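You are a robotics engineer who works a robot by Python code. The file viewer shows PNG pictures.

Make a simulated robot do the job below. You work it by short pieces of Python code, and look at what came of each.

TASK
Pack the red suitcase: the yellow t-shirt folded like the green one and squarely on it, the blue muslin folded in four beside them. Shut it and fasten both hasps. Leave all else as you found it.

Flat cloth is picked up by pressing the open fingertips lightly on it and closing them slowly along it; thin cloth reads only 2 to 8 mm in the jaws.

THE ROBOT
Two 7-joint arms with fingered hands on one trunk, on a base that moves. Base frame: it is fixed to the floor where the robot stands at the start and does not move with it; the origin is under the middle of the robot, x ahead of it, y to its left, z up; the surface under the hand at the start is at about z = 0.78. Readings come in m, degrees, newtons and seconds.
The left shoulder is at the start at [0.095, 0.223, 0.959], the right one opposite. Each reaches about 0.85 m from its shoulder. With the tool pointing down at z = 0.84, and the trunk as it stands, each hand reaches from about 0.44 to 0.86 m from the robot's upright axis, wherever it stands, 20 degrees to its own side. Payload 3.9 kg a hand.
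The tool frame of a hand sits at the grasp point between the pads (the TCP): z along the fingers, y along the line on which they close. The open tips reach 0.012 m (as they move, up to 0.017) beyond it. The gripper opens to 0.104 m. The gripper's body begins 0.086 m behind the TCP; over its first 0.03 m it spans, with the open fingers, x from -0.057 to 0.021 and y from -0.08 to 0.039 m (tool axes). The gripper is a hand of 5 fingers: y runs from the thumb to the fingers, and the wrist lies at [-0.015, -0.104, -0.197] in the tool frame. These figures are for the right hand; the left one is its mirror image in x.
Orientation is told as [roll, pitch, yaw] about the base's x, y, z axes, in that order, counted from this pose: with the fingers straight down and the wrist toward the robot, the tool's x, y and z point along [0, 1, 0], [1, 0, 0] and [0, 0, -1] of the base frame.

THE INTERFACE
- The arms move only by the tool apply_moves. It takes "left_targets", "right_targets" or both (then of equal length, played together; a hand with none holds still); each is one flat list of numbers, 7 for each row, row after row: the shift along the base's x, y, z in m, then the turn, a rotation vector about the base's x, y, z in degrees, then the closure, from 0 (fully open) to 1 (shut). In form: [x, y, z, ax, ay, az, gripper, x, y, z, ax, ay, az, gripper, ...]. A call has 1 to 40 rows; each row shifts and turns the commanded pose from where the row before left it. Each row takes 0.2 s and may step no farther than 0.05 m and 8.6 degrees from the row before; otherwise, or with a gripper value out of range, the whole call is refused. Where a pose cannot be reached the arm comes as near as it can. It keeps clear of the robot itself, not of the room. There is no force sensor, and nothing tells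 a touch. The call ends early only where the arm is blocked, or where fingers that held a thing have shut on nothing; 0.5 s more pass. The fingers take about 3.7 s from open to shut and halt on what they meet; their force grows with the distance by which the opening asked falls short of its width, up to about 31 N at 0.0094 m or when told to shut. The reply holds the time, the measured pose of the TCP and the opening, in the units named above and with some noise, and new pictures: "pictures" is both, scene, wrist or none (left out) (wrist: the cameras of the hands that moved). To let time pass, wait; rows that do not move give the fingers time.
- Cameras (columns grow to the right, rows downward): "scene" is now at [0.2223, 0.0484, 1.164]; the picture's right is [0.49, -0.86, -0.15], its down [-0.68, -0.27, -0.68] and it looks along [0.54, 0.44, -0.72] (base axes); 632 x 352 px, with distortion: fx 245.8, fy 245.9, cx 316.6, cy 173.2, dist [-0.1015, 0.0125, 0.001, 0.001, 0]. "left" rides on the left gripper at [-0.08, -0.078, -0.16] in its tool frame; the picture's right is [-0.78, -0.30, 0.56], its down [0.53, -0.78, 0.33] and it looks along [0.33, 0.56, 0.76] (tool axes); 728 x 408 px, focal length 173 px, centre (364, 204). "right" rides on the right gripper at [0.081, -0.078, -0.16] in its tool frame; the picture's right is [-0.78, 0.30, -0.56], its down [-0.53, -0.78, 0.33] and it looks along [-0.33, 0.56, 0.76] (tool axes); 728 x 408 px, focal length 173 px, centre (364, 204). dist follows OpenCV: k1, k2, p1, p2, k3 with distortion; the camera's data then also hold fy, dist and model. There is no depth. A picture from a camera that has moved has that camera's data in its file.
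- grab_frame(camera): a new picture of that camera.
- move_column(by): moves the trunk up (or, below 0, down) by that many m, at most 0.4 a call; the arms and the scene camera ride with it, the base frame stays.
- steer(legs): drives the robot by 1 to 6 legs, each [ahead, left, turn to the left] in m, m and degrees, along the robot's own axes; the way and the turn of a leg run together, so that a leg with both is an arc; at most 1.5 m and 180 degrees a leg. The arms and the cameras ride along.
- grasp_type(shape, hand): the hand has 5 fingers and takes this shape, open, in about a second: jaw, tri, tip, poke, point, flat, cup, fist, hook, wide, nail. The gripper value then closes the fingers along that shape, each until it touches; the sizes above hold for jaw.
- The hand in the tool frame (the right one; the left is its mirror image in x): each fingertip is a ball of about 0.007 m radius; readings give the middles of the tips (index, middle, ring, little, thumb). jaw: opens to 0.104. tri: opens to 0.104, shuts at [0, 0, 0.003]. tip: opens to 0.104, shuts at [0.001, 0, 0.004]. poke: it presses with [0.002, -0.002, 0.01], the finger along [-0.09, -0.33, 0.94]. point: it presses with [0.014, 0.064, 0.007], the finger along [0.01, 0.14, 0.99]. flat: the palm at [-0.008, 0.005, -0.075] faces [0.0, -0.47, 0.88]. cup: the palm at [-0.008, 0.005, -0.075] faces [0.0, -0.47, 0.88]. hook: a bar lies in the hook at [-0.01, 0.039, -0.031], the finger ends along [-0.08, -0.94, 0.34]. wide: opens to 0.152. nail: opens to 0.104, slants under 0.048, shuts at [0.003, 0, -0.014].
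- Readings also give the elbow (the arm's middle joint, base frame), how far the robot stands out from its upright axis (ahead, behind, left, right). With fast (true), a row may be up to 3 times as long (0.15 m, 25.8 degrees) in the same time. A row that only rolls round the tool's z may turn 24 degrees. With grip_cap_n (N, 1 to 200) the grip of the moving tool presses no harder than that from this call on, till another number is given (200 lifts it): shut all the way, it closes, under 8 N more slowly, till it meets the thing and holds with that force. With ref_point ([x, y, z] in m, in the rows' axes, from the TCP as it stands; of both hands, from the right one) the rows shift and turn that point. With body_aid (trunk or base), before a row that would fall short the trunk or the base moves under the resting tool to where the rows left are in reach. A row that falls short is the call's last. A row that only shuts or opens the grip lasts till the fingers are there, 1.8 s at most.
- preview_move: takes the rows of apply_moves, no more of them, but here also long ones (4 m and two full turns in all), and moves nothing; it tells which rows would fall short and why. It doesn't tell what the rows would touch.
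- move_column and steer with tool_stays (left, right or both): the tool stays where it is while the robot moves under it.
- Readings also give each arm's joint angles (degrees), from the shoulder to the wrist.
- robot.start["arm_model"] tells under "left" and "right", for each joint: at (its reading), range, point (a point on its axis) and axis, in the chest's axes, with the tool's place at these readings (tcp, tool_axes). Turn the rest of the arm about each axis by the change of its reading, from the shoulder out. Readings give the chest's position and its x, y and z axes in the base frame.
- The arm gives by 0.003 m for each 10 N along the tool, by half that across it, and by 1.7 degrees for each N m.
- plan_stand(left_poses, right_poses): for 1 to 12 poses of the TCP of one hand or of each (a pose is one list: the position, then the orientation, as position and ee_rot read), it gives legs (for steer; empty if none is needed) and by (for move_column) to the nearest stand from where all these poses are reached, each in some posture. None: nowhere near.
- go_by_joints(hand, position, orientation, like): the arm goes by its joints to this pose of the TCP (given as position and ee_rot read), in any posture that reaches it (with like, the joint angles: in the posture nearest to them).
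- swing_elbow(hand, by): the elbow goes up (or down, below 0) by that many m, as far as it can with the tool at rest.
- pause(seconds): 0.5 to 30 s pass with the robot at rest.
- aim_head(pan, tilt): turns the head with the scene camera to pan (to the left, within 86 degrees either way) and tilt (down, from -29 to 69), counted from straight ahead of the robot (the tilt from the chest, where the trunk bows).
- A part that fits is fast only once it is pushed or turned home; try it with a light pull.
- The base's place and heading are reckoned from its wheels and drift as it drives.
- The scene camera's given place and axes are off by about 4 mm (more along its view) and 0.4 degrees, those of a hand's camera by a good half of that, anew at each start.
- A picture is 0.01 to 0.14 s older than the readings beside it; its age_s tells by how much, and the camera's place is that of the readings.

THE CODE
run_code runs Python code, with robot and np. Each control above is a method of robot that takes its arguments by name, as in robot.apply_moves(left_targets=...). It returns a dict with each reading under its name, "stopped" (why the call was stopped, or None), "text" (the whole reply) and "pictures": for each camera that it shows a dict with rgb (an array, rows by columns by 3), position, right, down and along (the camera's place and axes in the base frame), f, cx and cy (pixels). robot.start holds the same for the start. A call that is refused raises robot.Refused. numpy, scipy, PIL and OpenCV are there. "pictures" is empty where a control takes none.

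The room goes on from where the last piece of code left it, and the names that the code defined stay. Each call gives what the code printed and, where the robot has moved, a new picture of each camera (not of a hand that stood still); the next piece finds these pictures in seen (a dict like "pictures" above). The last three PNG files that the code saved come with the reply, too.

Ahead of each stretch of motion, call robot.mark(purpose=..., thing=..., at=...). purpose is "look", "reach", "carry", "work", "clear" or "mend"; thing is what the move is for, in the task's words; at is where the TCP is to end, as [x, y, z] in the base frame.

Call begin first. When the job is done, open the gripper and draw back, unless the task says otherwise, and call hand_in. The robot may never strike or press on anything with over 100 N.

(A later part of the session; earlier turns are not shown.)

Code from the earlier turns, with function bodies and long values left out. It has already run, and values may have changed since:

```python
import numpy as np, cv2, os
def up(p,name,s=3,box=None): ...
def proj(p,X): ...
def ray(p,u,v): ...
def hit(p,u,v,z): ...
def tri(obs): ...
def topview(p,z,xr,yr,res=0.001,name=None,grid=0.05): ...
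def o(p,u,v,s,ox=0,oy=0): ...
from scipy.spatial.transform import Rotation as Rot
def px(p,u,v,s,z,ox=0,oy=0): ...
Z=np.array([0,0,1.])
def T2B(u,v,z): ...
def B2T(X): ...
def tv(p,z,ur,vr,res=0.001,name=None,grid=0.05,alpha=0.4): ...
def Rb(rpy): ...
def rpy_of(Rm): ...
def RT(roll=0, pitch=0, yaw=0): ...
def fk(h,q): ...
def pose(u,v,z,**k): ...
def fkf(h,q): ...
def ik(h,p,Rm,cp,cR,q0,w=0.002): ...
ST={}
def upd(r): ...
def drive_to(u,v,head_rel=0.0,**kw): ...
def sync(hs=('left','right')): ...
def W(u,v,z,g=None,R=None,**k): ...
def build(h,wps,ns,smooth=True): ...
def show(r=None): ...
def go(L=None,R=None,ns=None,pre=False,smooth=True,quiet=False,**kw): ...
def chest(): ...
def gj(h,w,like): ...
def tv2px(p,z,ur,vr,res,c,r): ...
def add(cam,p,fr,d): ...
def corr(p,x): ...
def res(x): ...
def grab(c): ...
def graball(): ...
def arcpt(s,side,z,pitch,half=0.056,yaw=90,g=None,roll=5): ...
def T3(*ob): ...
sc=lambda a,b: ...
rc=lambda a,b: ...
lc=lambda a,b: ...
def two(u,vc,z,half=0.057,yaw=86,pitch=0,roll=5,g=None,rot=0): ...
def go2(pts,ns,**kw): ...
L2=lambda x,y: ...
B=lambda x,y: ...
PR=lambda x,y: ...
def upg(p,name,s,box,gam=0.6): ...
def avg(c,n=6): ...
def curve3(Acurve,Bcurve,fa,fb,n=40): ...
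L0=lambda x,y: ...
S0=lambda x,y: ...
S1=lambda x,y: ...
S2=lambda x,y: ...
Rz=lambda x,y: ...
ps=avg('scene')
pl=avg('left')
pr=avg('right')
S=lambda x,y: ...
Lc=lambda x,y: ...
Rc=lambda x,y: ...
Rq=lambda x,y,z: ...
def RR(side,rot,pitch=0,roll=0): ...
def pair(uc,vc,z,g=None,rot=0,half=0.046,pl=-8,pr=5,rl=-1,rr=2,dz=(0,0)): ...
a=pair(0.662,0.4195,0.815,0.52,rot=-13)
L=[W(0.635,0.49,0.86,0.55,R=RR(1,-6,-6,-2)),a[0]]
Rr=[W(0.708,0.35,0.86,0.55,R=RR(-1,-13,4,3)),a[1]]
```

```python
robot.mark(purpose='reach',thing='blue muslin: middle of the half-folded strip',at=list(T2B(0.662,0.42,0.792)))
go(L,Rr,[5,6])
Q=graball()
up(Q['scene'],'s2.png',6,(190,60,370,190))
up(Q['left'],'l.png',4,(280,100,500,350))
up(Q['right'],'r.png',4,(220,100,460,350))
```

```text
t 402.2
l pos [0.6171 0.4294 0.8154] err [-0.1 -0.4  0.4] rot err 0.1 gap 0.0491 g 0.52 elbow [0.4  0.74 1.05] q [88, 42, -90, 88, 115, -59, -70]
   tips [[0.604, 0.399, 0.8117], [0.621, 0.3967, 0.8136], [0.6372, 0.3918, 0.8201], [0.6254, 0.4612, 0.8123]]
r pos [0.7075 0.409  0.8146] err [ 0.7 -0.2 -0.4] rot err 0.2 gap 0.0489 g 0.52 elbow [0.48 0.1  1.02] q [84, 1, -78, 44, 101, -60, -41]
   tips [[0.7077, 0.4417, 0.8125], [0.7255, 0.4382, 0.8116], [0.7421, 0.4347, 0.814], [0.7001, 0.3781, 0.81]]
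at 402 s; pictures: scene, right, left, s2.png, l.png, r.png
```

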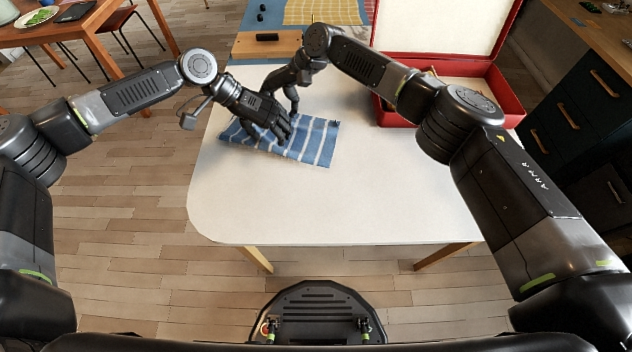

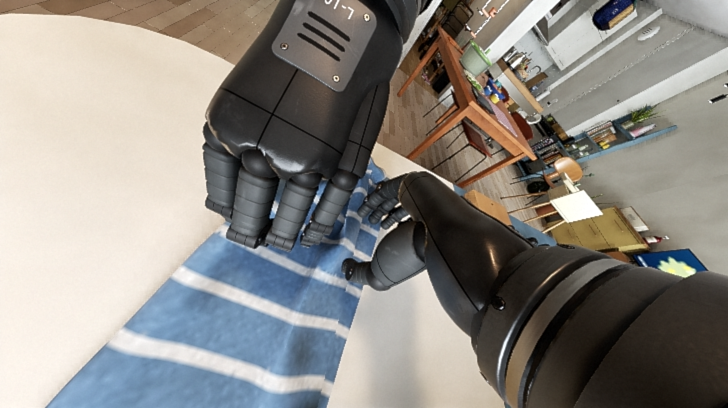

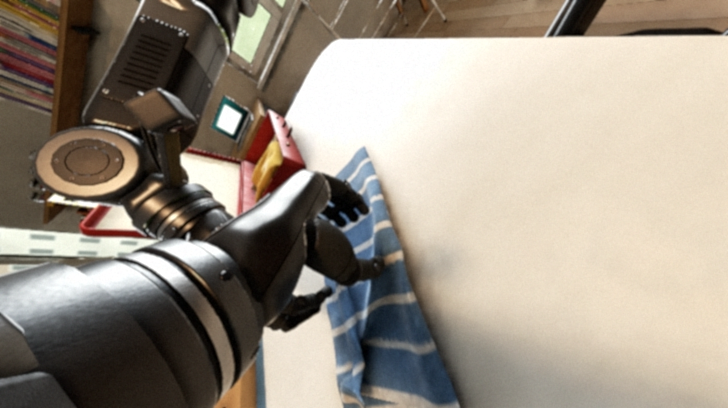

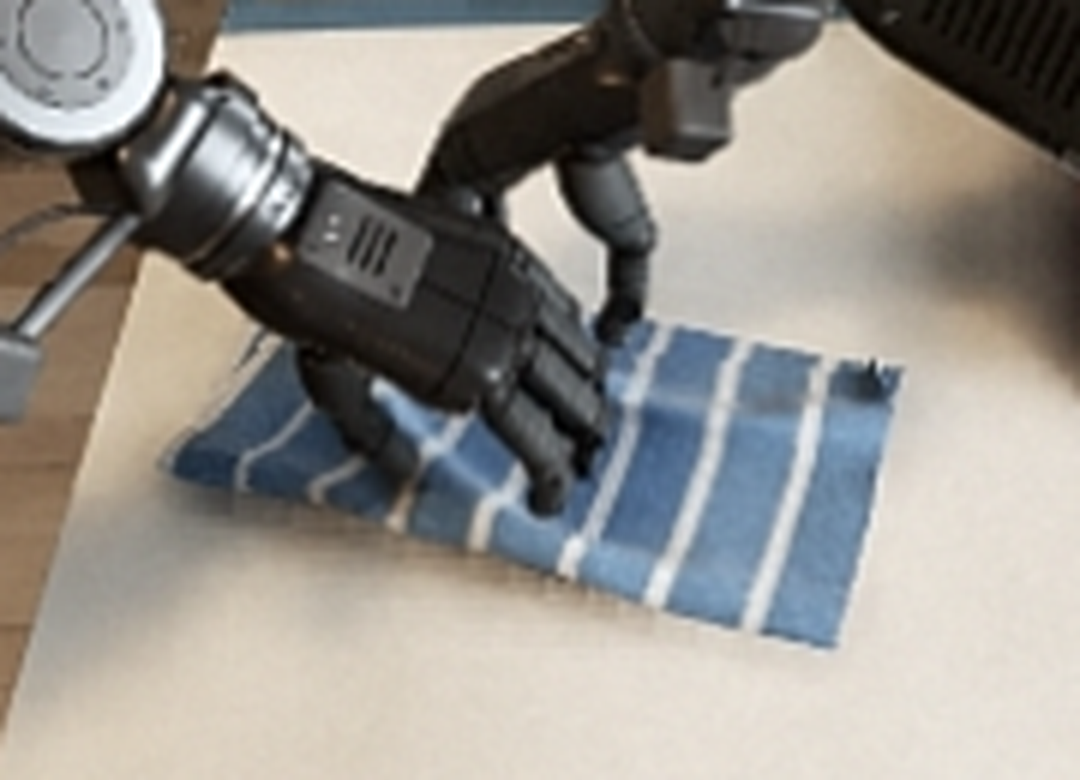

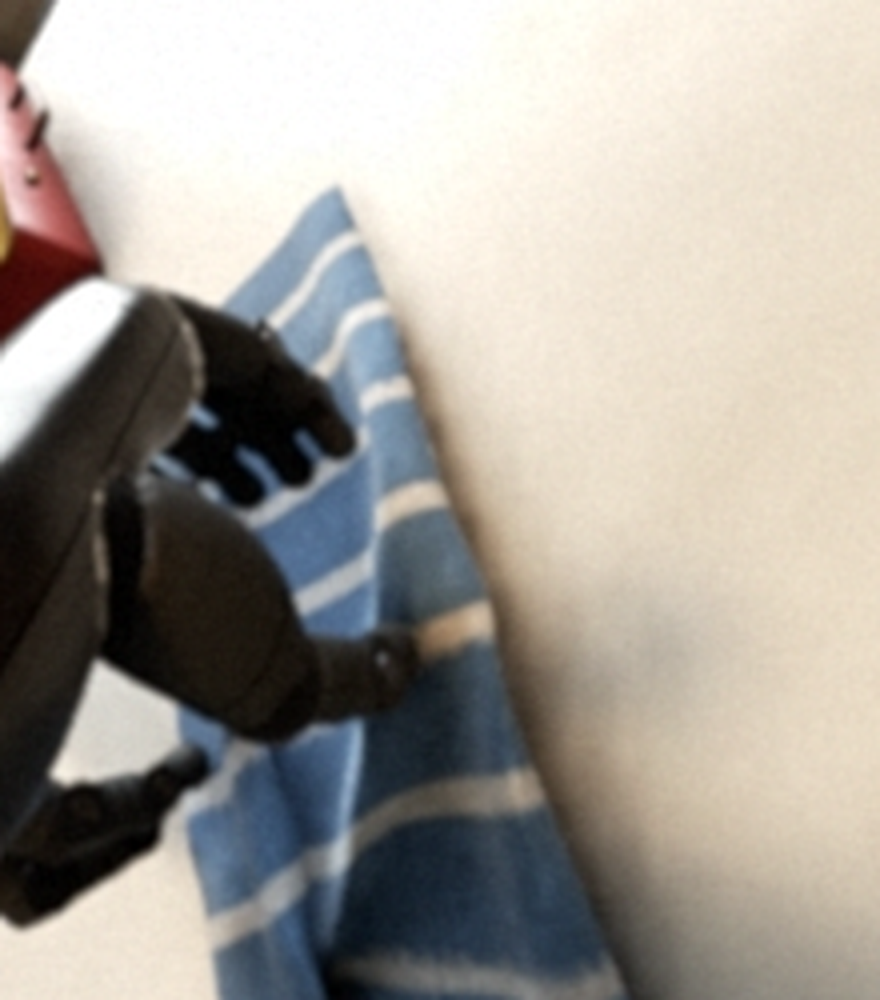

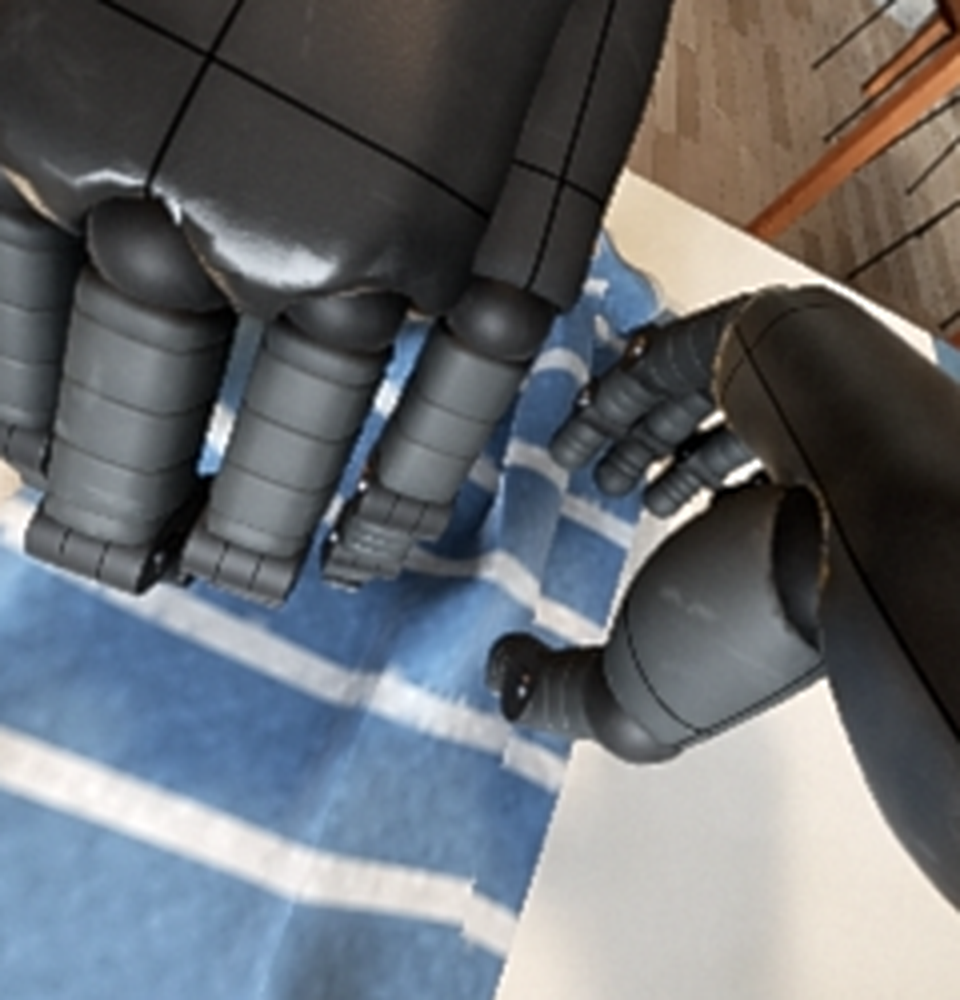

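```python
P=lambda z,g,**k:pair(0.662,0.4195,z,g,rot=-13,rr=1.5,**k)
go2([P(0.796,0.52),P(0.7915,0.52),P(0.791,0.84),P(0.791,1.0),P(0.791,1.0)],[3,2,9,5,3],grip_cap_n=5)
Q=graball()
up(Q['scene'],'s2.png',6,(190,60,370,190))
up(Q['left'],'l.png',4,(280,100,500,350))
up(Q['right'],'r.png',4,(220,100,460,350))
```

```text
t 407.3
l pos [0.6164 0.4294 0.7931] err [-0.8 -0.4  2.1] rot err 0.2 gap 0.013 g 1.00 elbow [0.4  0.74 1.04] q [86, 42, -92, 87, 115, -57, -73]
   tips [[0.6075, 0.4194, 0.789], [0.6238, 0.4128, 0.7916], [0.6415, 0.4134, 0.7974], [0.6184, 0.438, 0.7917]]
r pos [0.707  0.4101 0.7927] err [0.2 0.9 1.7] rot err 0.4 gap 0.0186 g 1.00 elbow [0.47 0.11 1.01] q [82, -1, -78, 41, 100, -59, -44]
   tips [[0.7053, 0.4241, 0.7908], [0.7207, 0.4227, 0.7891], [0.736, 0.4151, 0.7909], [0.7037, 0.4, 0.791]]
at 407 s; pictures: scene, right, left, s2.png, l.png, r.png
```

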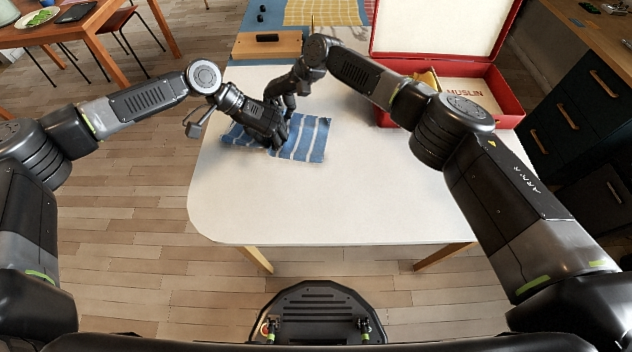

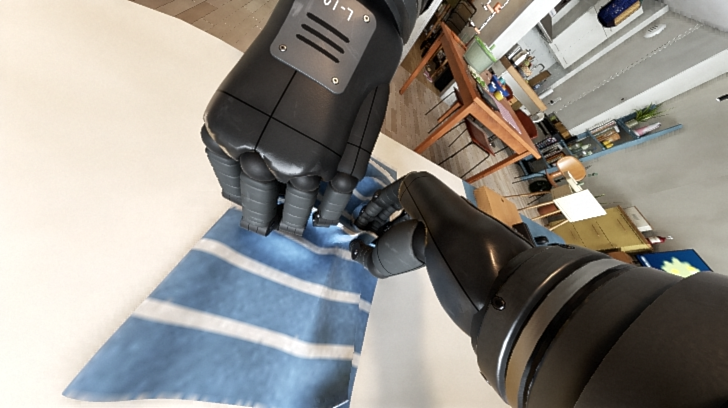

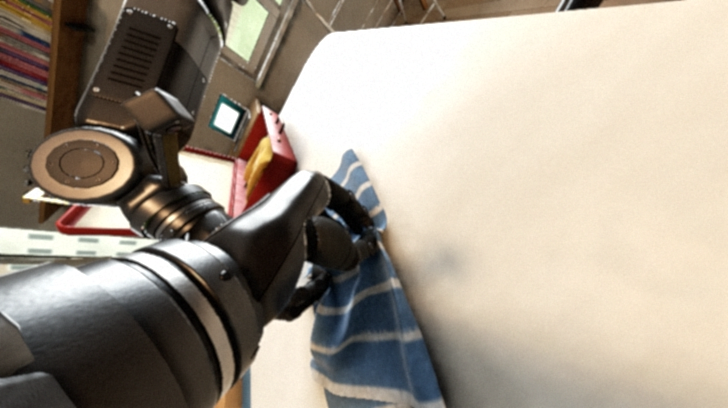

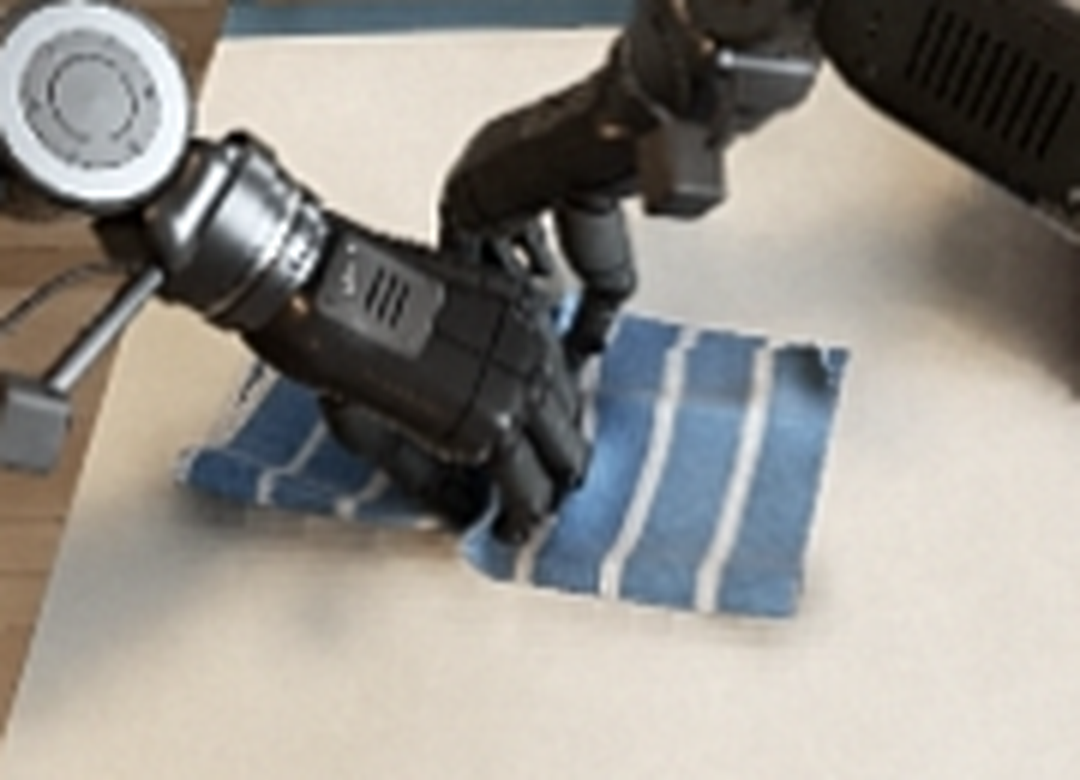

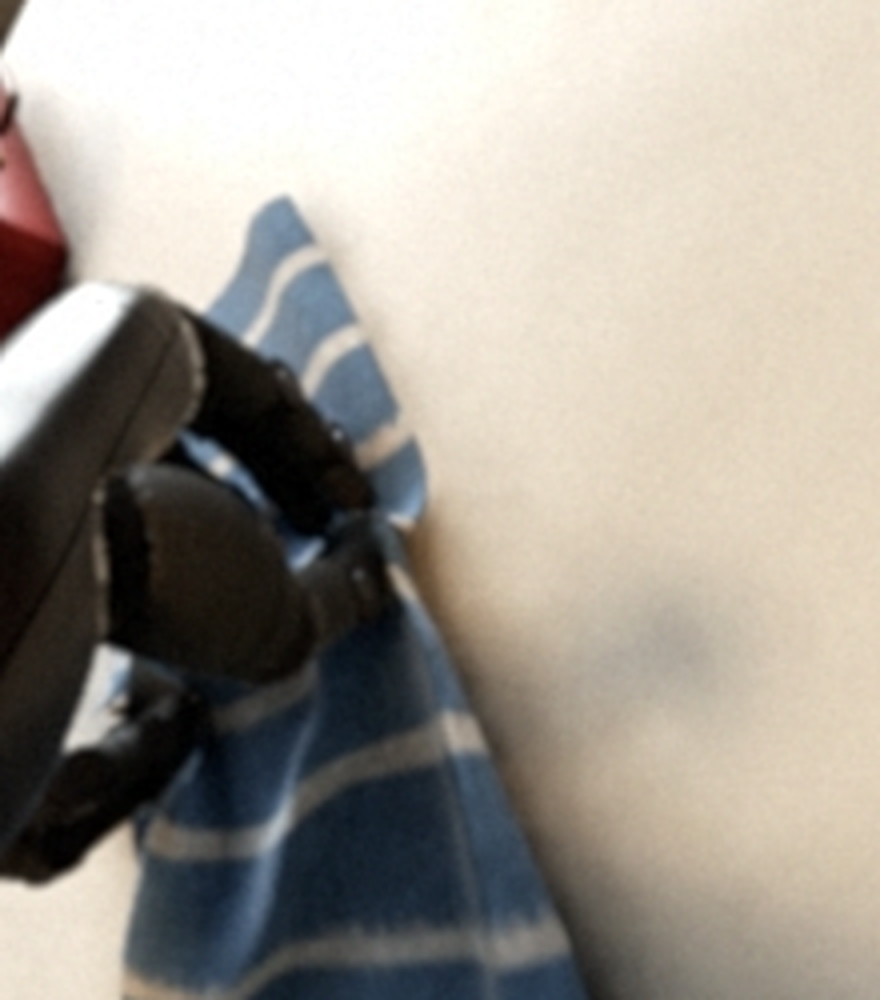

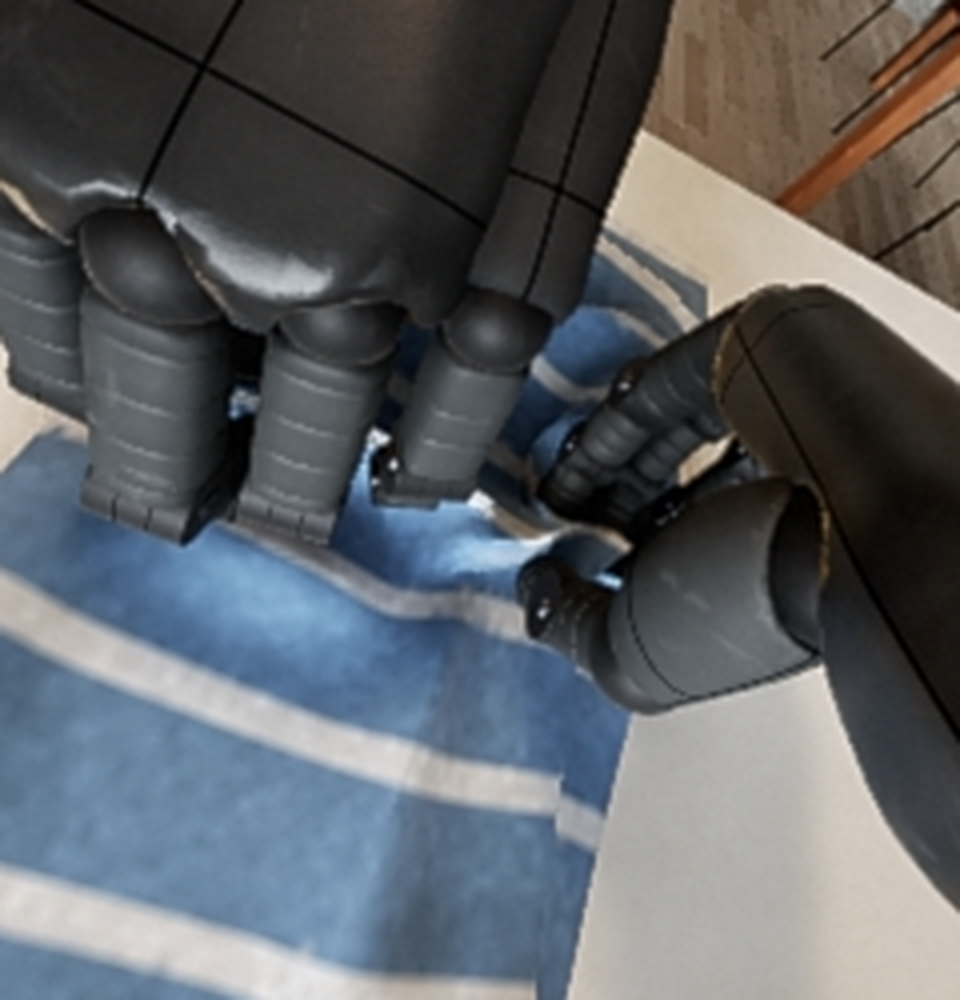

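```python
robot.mark(purpose='work',thing='blue muslin: fold in four by lifting its middle',at=list(T2B(0.662,0.42,0.95)))
go2([P(0.7945,1.0),P(0.797,1.0),P(0.835,1.0)],[4,3,5],grip_cap_n=6)
Q=graball()
up(Q['scene'],'s2.png',6,(190,60,370,190))
up(Q['left'],'l.png',4,(280,100,500,350))
up(Q['right'],'r.png',3,(120,100,460,408))
```

```text
t 410.8
l pos [0.6168 0.4299 0.8361] err [-0.4  0.1  1.1] rot err 0.1 gap 0.0079 g 1.00 elbow [0.4  0.74 1.06] q [90, 43, -90, 89, 116, -61, -69]
   tips [[0.6095, 0.4223, 0.8329], [0.6256, 0.417, 0.8355], [0.6424, 0.4192, 0.8404], [0.618, 0.4354, 0.8354]]
r pos [0.7067 0.409  0.8351] err [-0.1 -0.1  0.1] rot err 0.2 gap 0.0085 g 1.00 elbow [0.48 0.1  1.03] q [86, 1, -80, 46, 103, -61, -39]
   tips [[0.7044, 0.4194, 0.8333], [0.7196, 0.417, 0.8318], [0.7355, 0.4087, 0.833], [0.7044, 0.404, 0.8338]]
at 411 s; pictures: scene, right, left, s2.png, l.png, r.png
```

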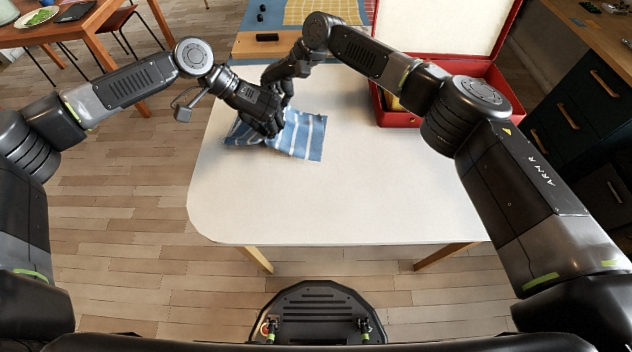

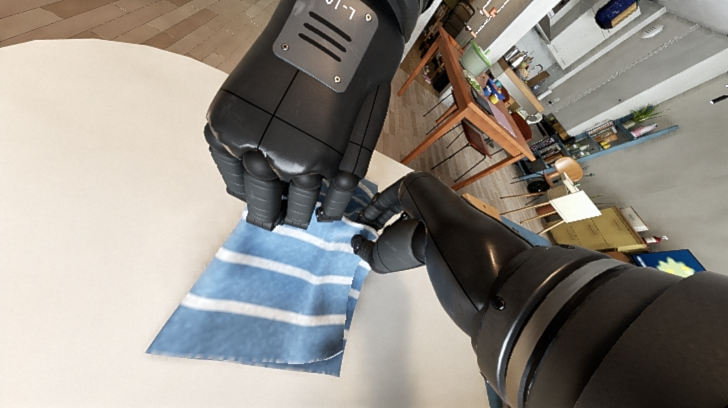

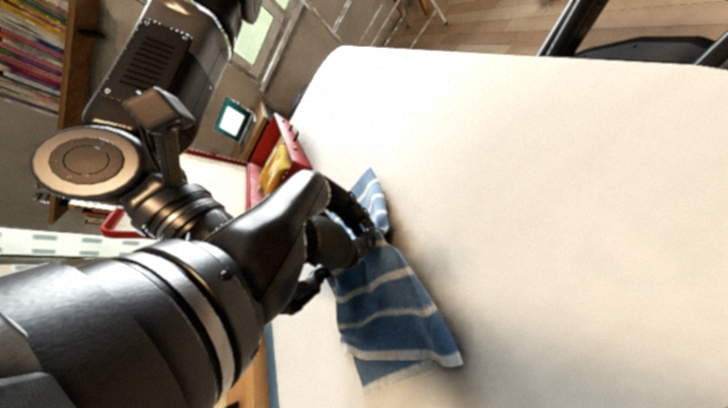

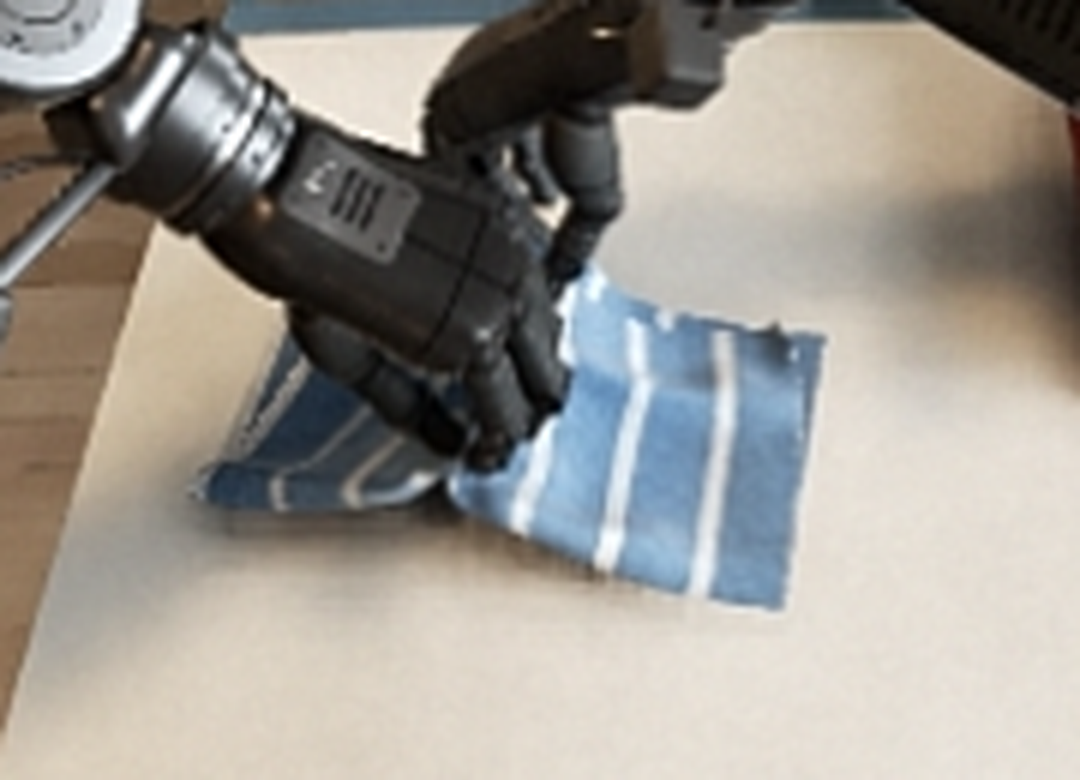

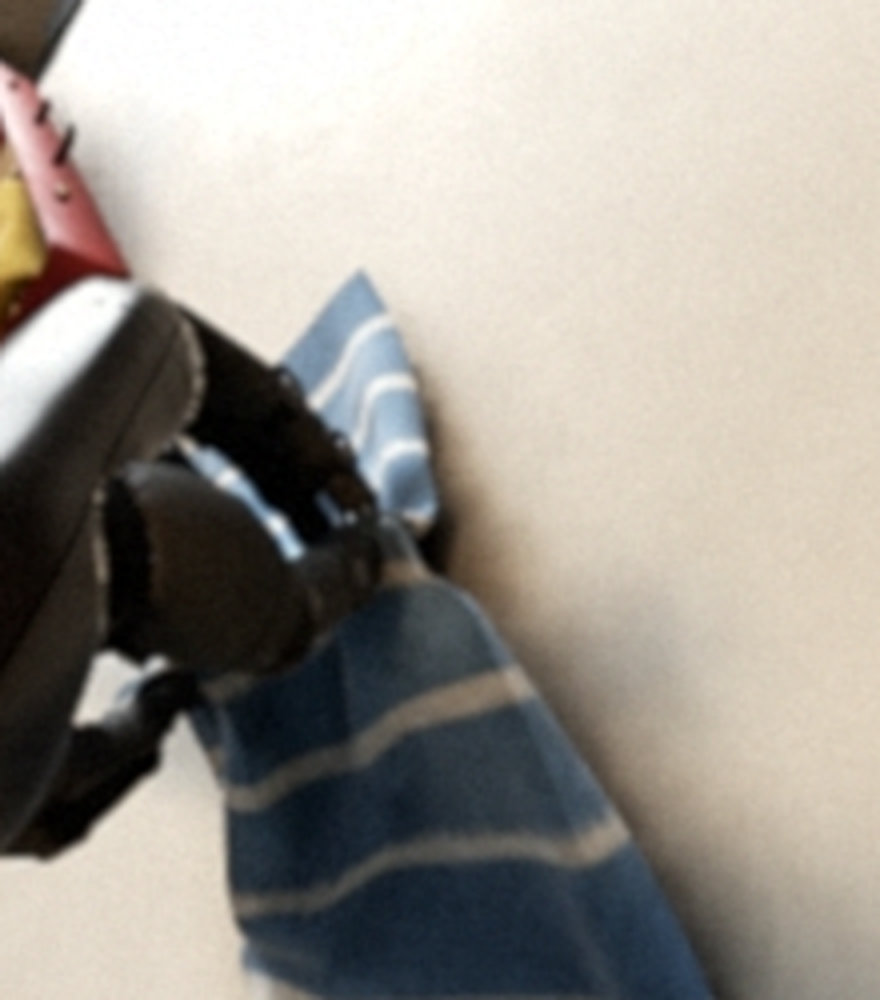

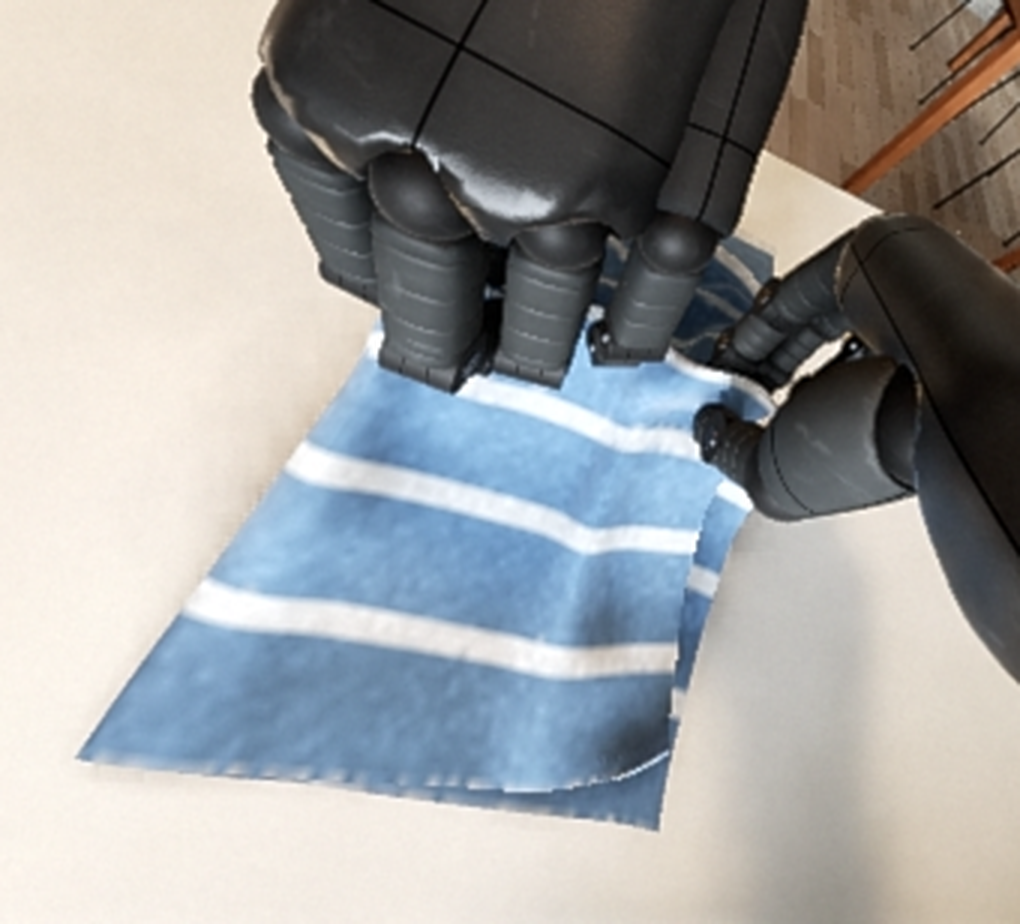

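```python
pts=[pair(0.662,0.418,0.90,1.0,rot=-13,rr=1.5),pair(0.660,0.41,0.955,1.0,rot=-9,rr=1.5),pair(0.655,0.39,1.0,1.0,rot=0,rr=1.5)]
r=go2(pts,[5,5,6],pre=True)
if 'every row' in r['text']:
    go2(pts,[5,5,6],grip_cap_n=6)
    Q=graball()
    up(Q['scene'],'s2.png',6,(190,10,400,190))
    up(Q['left'],'l.png',4,(280,100,500,350))
    up(Q['right'],'r.png',4,(180,100,460,350))
```

```text
left rows 16 max step 0.014 m 1.5 deg
right rows 16 max step 0.014 m 1.5 deg
every row is in reach
left fingertips at the last pose, as now bent (base frame): [[0.461, 0.545, 0.997], [0.477, 0.549, 1.0], [0.491, 0.558, 1.005], [0.504, 0.56, 1.019], [0.462, 0.561, 1.0]]
right fingertips at the last pose, as now bent (base frame): [[0.543, 0.59, 0.998], [0.558, 0.596, 0.996], [0.575, 0.597, 0.998], [0.59, 0.603, 1.008], [0.551, 0.577, 0.999]]
t 415.0
l pos [0.6087 0.3901 1.0009] err [-0.3  0.1  0.9] rot err 0.1 gap 0.0079 g 1.00 elbow [0.41 0.73 1.14] q [109, 41, -87, 95, 117, -64, -40]
   tips [[0.6033, 0.3811, 0.9977], [0.6201, 0.3795, 1.0003], [0.636, 0.3854, 1.0051], [0.6086, 0.3957, 1.0002]]
r pos [0.7008 0.3901 0.9997] err [-0.2  0.1 -0.3] rot err 0.3 gap 0.0085 g 1.00 elbow [0.48 0.12 1.14] q [104, -3, -80, 32, 119, -82, -51]
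   tips [[0.6963, 0.3997, 0.9978], [0.7117, 0.4008, 0.9963], [0.729, 0.3961, 0.9974], [0.6997, 0.3847, 0.9985]]
at 415 s; pictures: scene, right, left, s2.png, l.png, r.png
```

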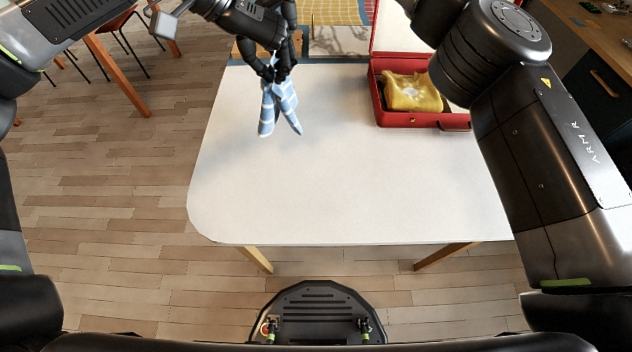

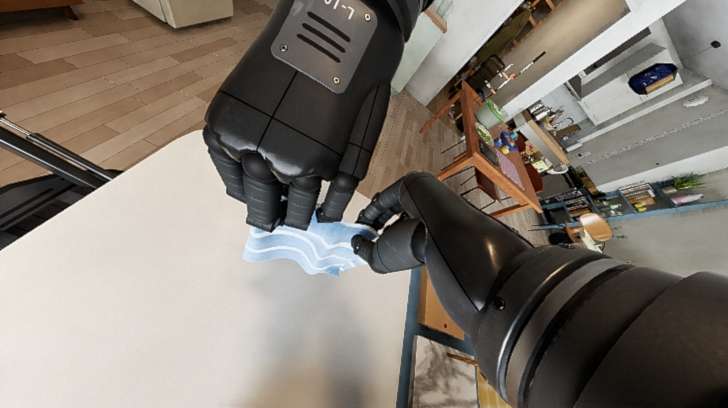

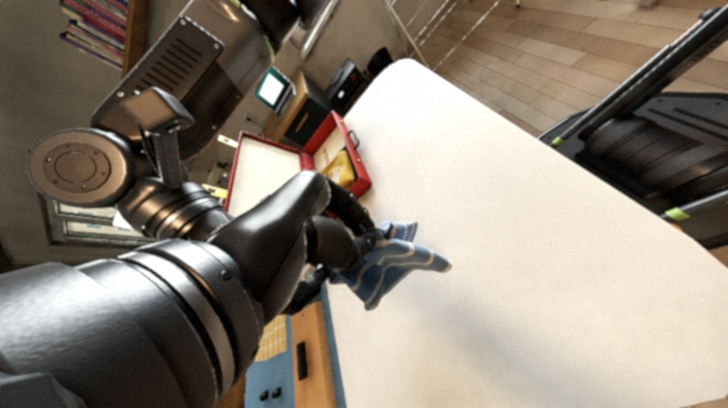

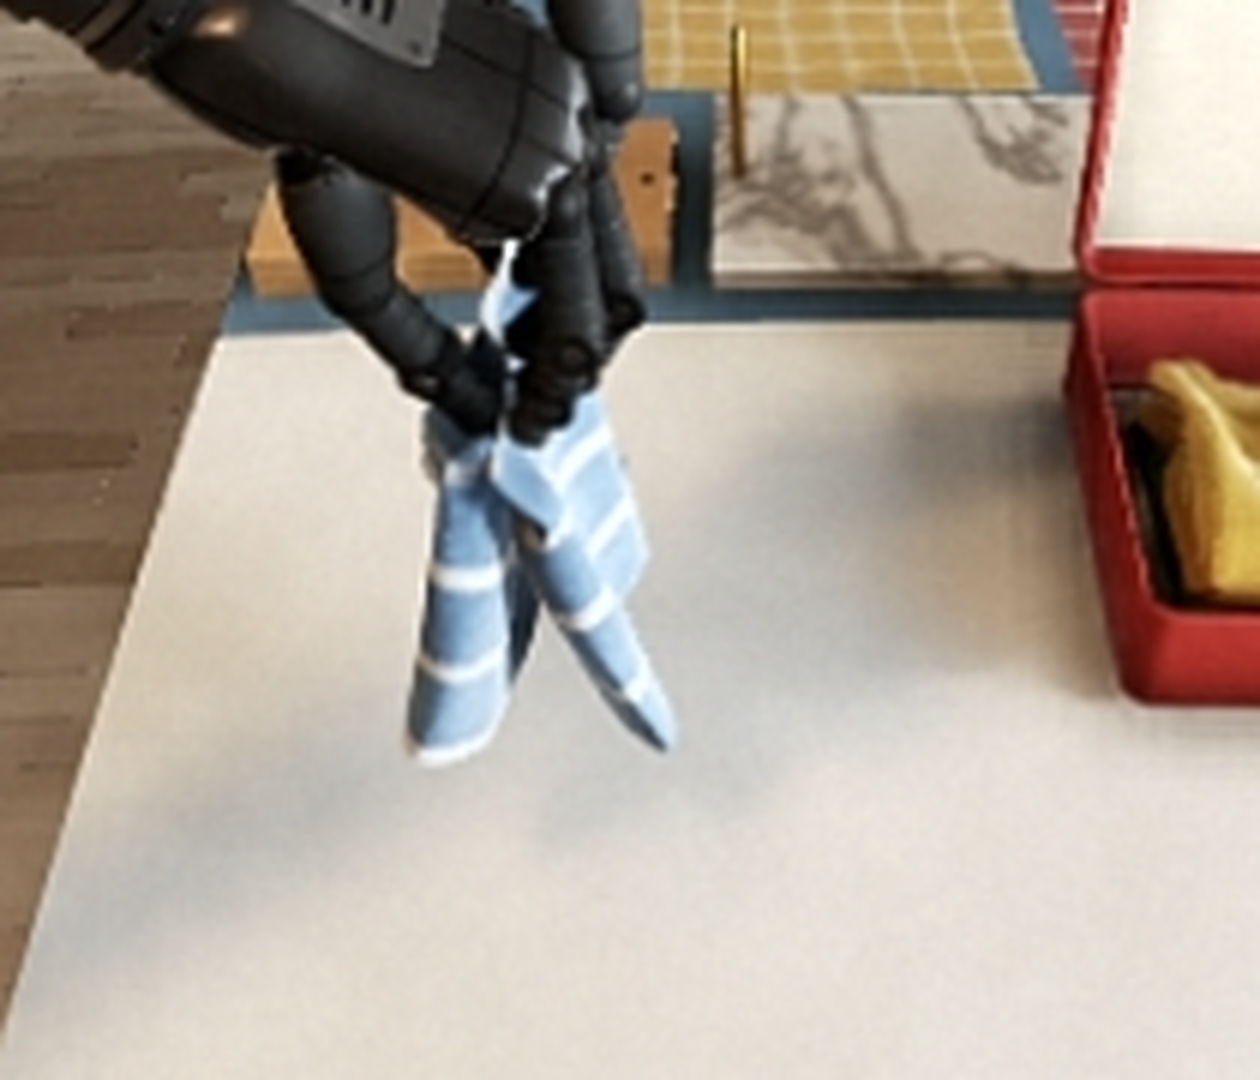

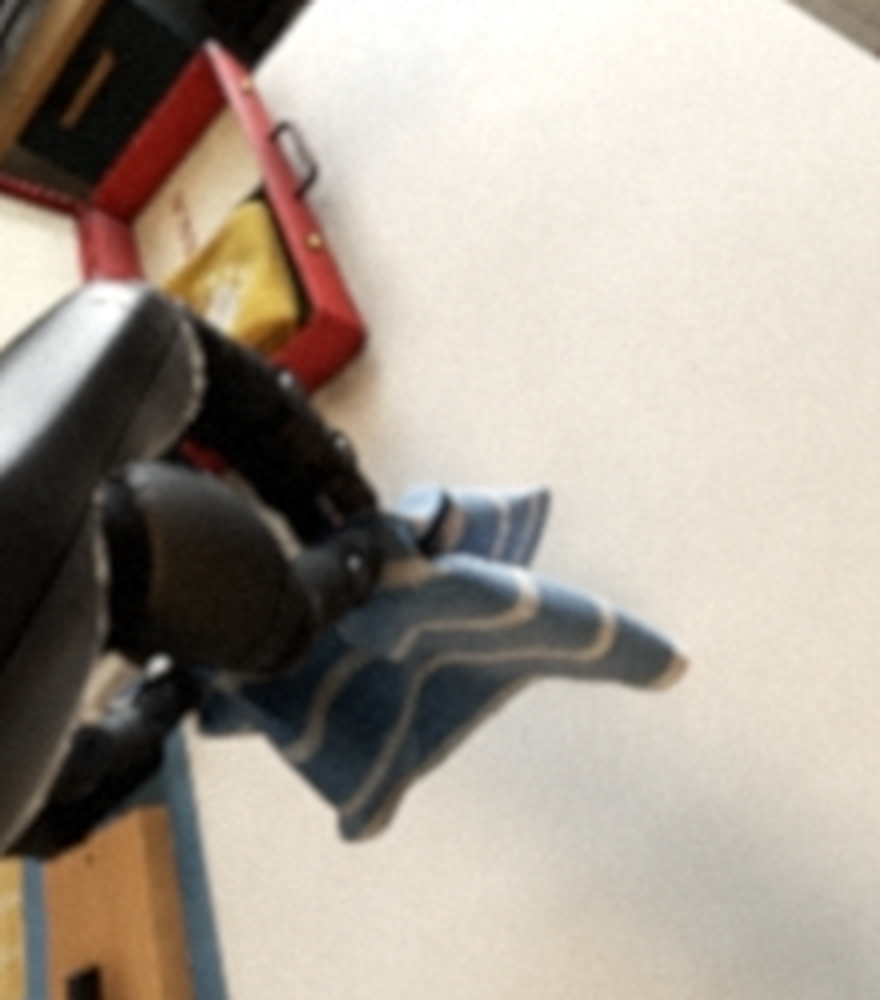

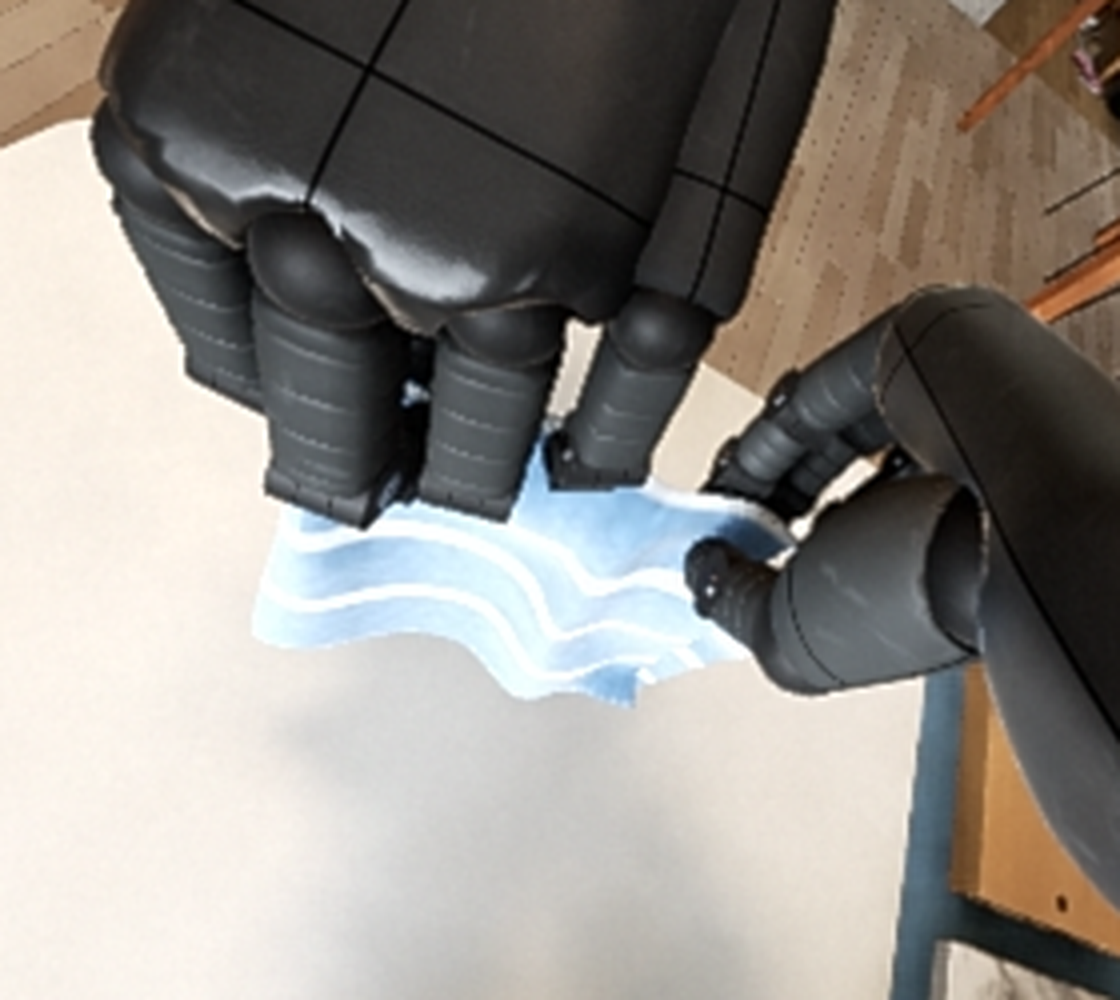

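```python
ps,pl,pr=Q['scene'],Q['left'],Q['right']
S=lambda x,y:o(ps,x,y,6,190,10); Lc=lambda x,y:o(pl,x,y,4,280,100); Rc=lambda x,y:o(pr,x,y,4,180,100)
print('R fold corner',T3(S(668,750),Lc(548,490),Rc(255,635)))
print('L fold corner',T3(S(425,760),Lc(688,660)))
print('R far corner',T3(S(648,555),Rc(635,708)),T3(S(648,555),Rc(520,698)))
print('L far',T3(S(425,465),Lc(350,842)))
print(ST.keys())
print({k:ST[k] for k in ST if 'stand' in k or 'chest' in k or 'column' in k or 'trunk' in k})
up(pl,'l.png',6,(190,100,390,240))
```

```text
R fold corner (array([0.6  , 0.346, 0.849]), [0.3, 0.1, 0.4])
L fold corner (array([0.58 , 0.435, 0.866]), [0.5, 0.8])
R far corner (array([0.763, 0.376, 0.8  ]), [3.6, 5.5]) (array([0.697, 0.359, 0.858]), [0.2, 0.3])
L far (array([0.739, 0.451, 0.877]), [2.6, 3.8])
dict_keys(['stopped', 'time', 'left_position', 'left_ee_rot', 'left_finger_gap', 'left_shape', 'left_fingertips', 'left_joint angles', 'left_elbow', 'right_position', 'right_ee_rot', 'right_finger_gap', 'right_shape', 'right_fingertips', 'right_joint angles', 'right_elbow', 'trunk travel left (down, up)', 'robot x, y, heading', 'stands out', 'chest position', 'chest axes', 'head pan, tilt', "left joints allow a turn about the tool's z of", "right joints allow a turn about the tool's z of", 'stopped in row 8 (left hand)', 'taken', 'stopped in row 4 (left hand)', 'stopped in row 3 (left hand)'])
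{'trunk travel left (down, up)': [-0.21, 0.181], 'stands out': [0.68, 0.41, 0.49, 0.28], 'chest position': [0.0186, 0.3299, 1.0939], 'chest axes': [[0.9453, 0.3031, -0.1207], [-0.3055, 0.9522, -0.0012], [0.1146, 0.038, 0.9927]]}
at 415 s; pictures: l.png
```

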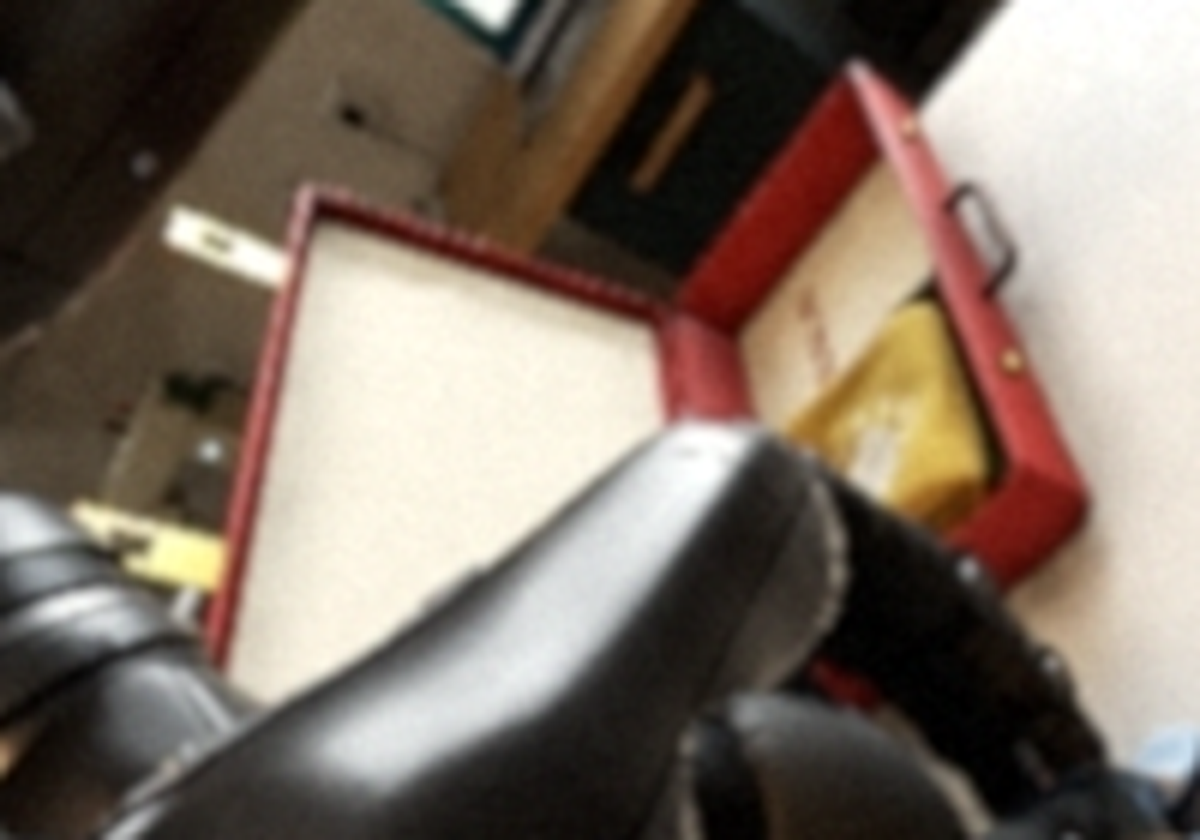

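```python
robot.mark(purpose='carry',thing='blue muslin, folded in four, to its compartment',at=list(T2B(0.77,-0.21,0.825)))
r=drive_to(0.22,0.02,0); sync(); print(r['stopped'],r['time'],ST['robot x, y, heading'],B2T(np.r_[ST['robot x, y, heading'][:2],0])); show()
Q=graball()
up(Q['scene'],'s.png',2.3,None)
up(Q['left'],'l.png',4,(220,80,500,350))
up(Q['right'],'r.png',3,(120,60,520,408))
```

```text
leg [ 0.11008423 -0.28730523] -0.2000000000000003
None 417.8 [0.2054, 0.0868, 18.2] [0.22199473 0.02101766 0.        ]
l pos [0.7201 0.1034 1.0009] err [0. 0. 0.] rot err 0.0 gap 0.0079 g 1.00 elbow [0.52 0.44 1.14] q [109, 41, -87, 95, 117, -64, -40]
   tips [[0.7148, 0.0944, 0.9977], [0.7316, 0.0928, 1.0003], [0.7474, 0.0989, 1.0051], [0.72, 0.109, 1.0002]]
r pos [0.8122 0.1038 0.9997] err [0. 0. 0.] rot err 0.0 gap 0.0085 g 1.00 elbow [ 0.59 -0.17  1.14] q [104, -3, -80, 33, 119, -82, -51]
   tips [[0.8076, 0.1133, 0.9978], [0.823, 0.1145, 0.9962], [0.8403, 0.1098, 0.9974], [0.8111, 0.0984, 0.9985]]
at 418 s; pictures: scene, right, left, s.png, l.png, r.png
```

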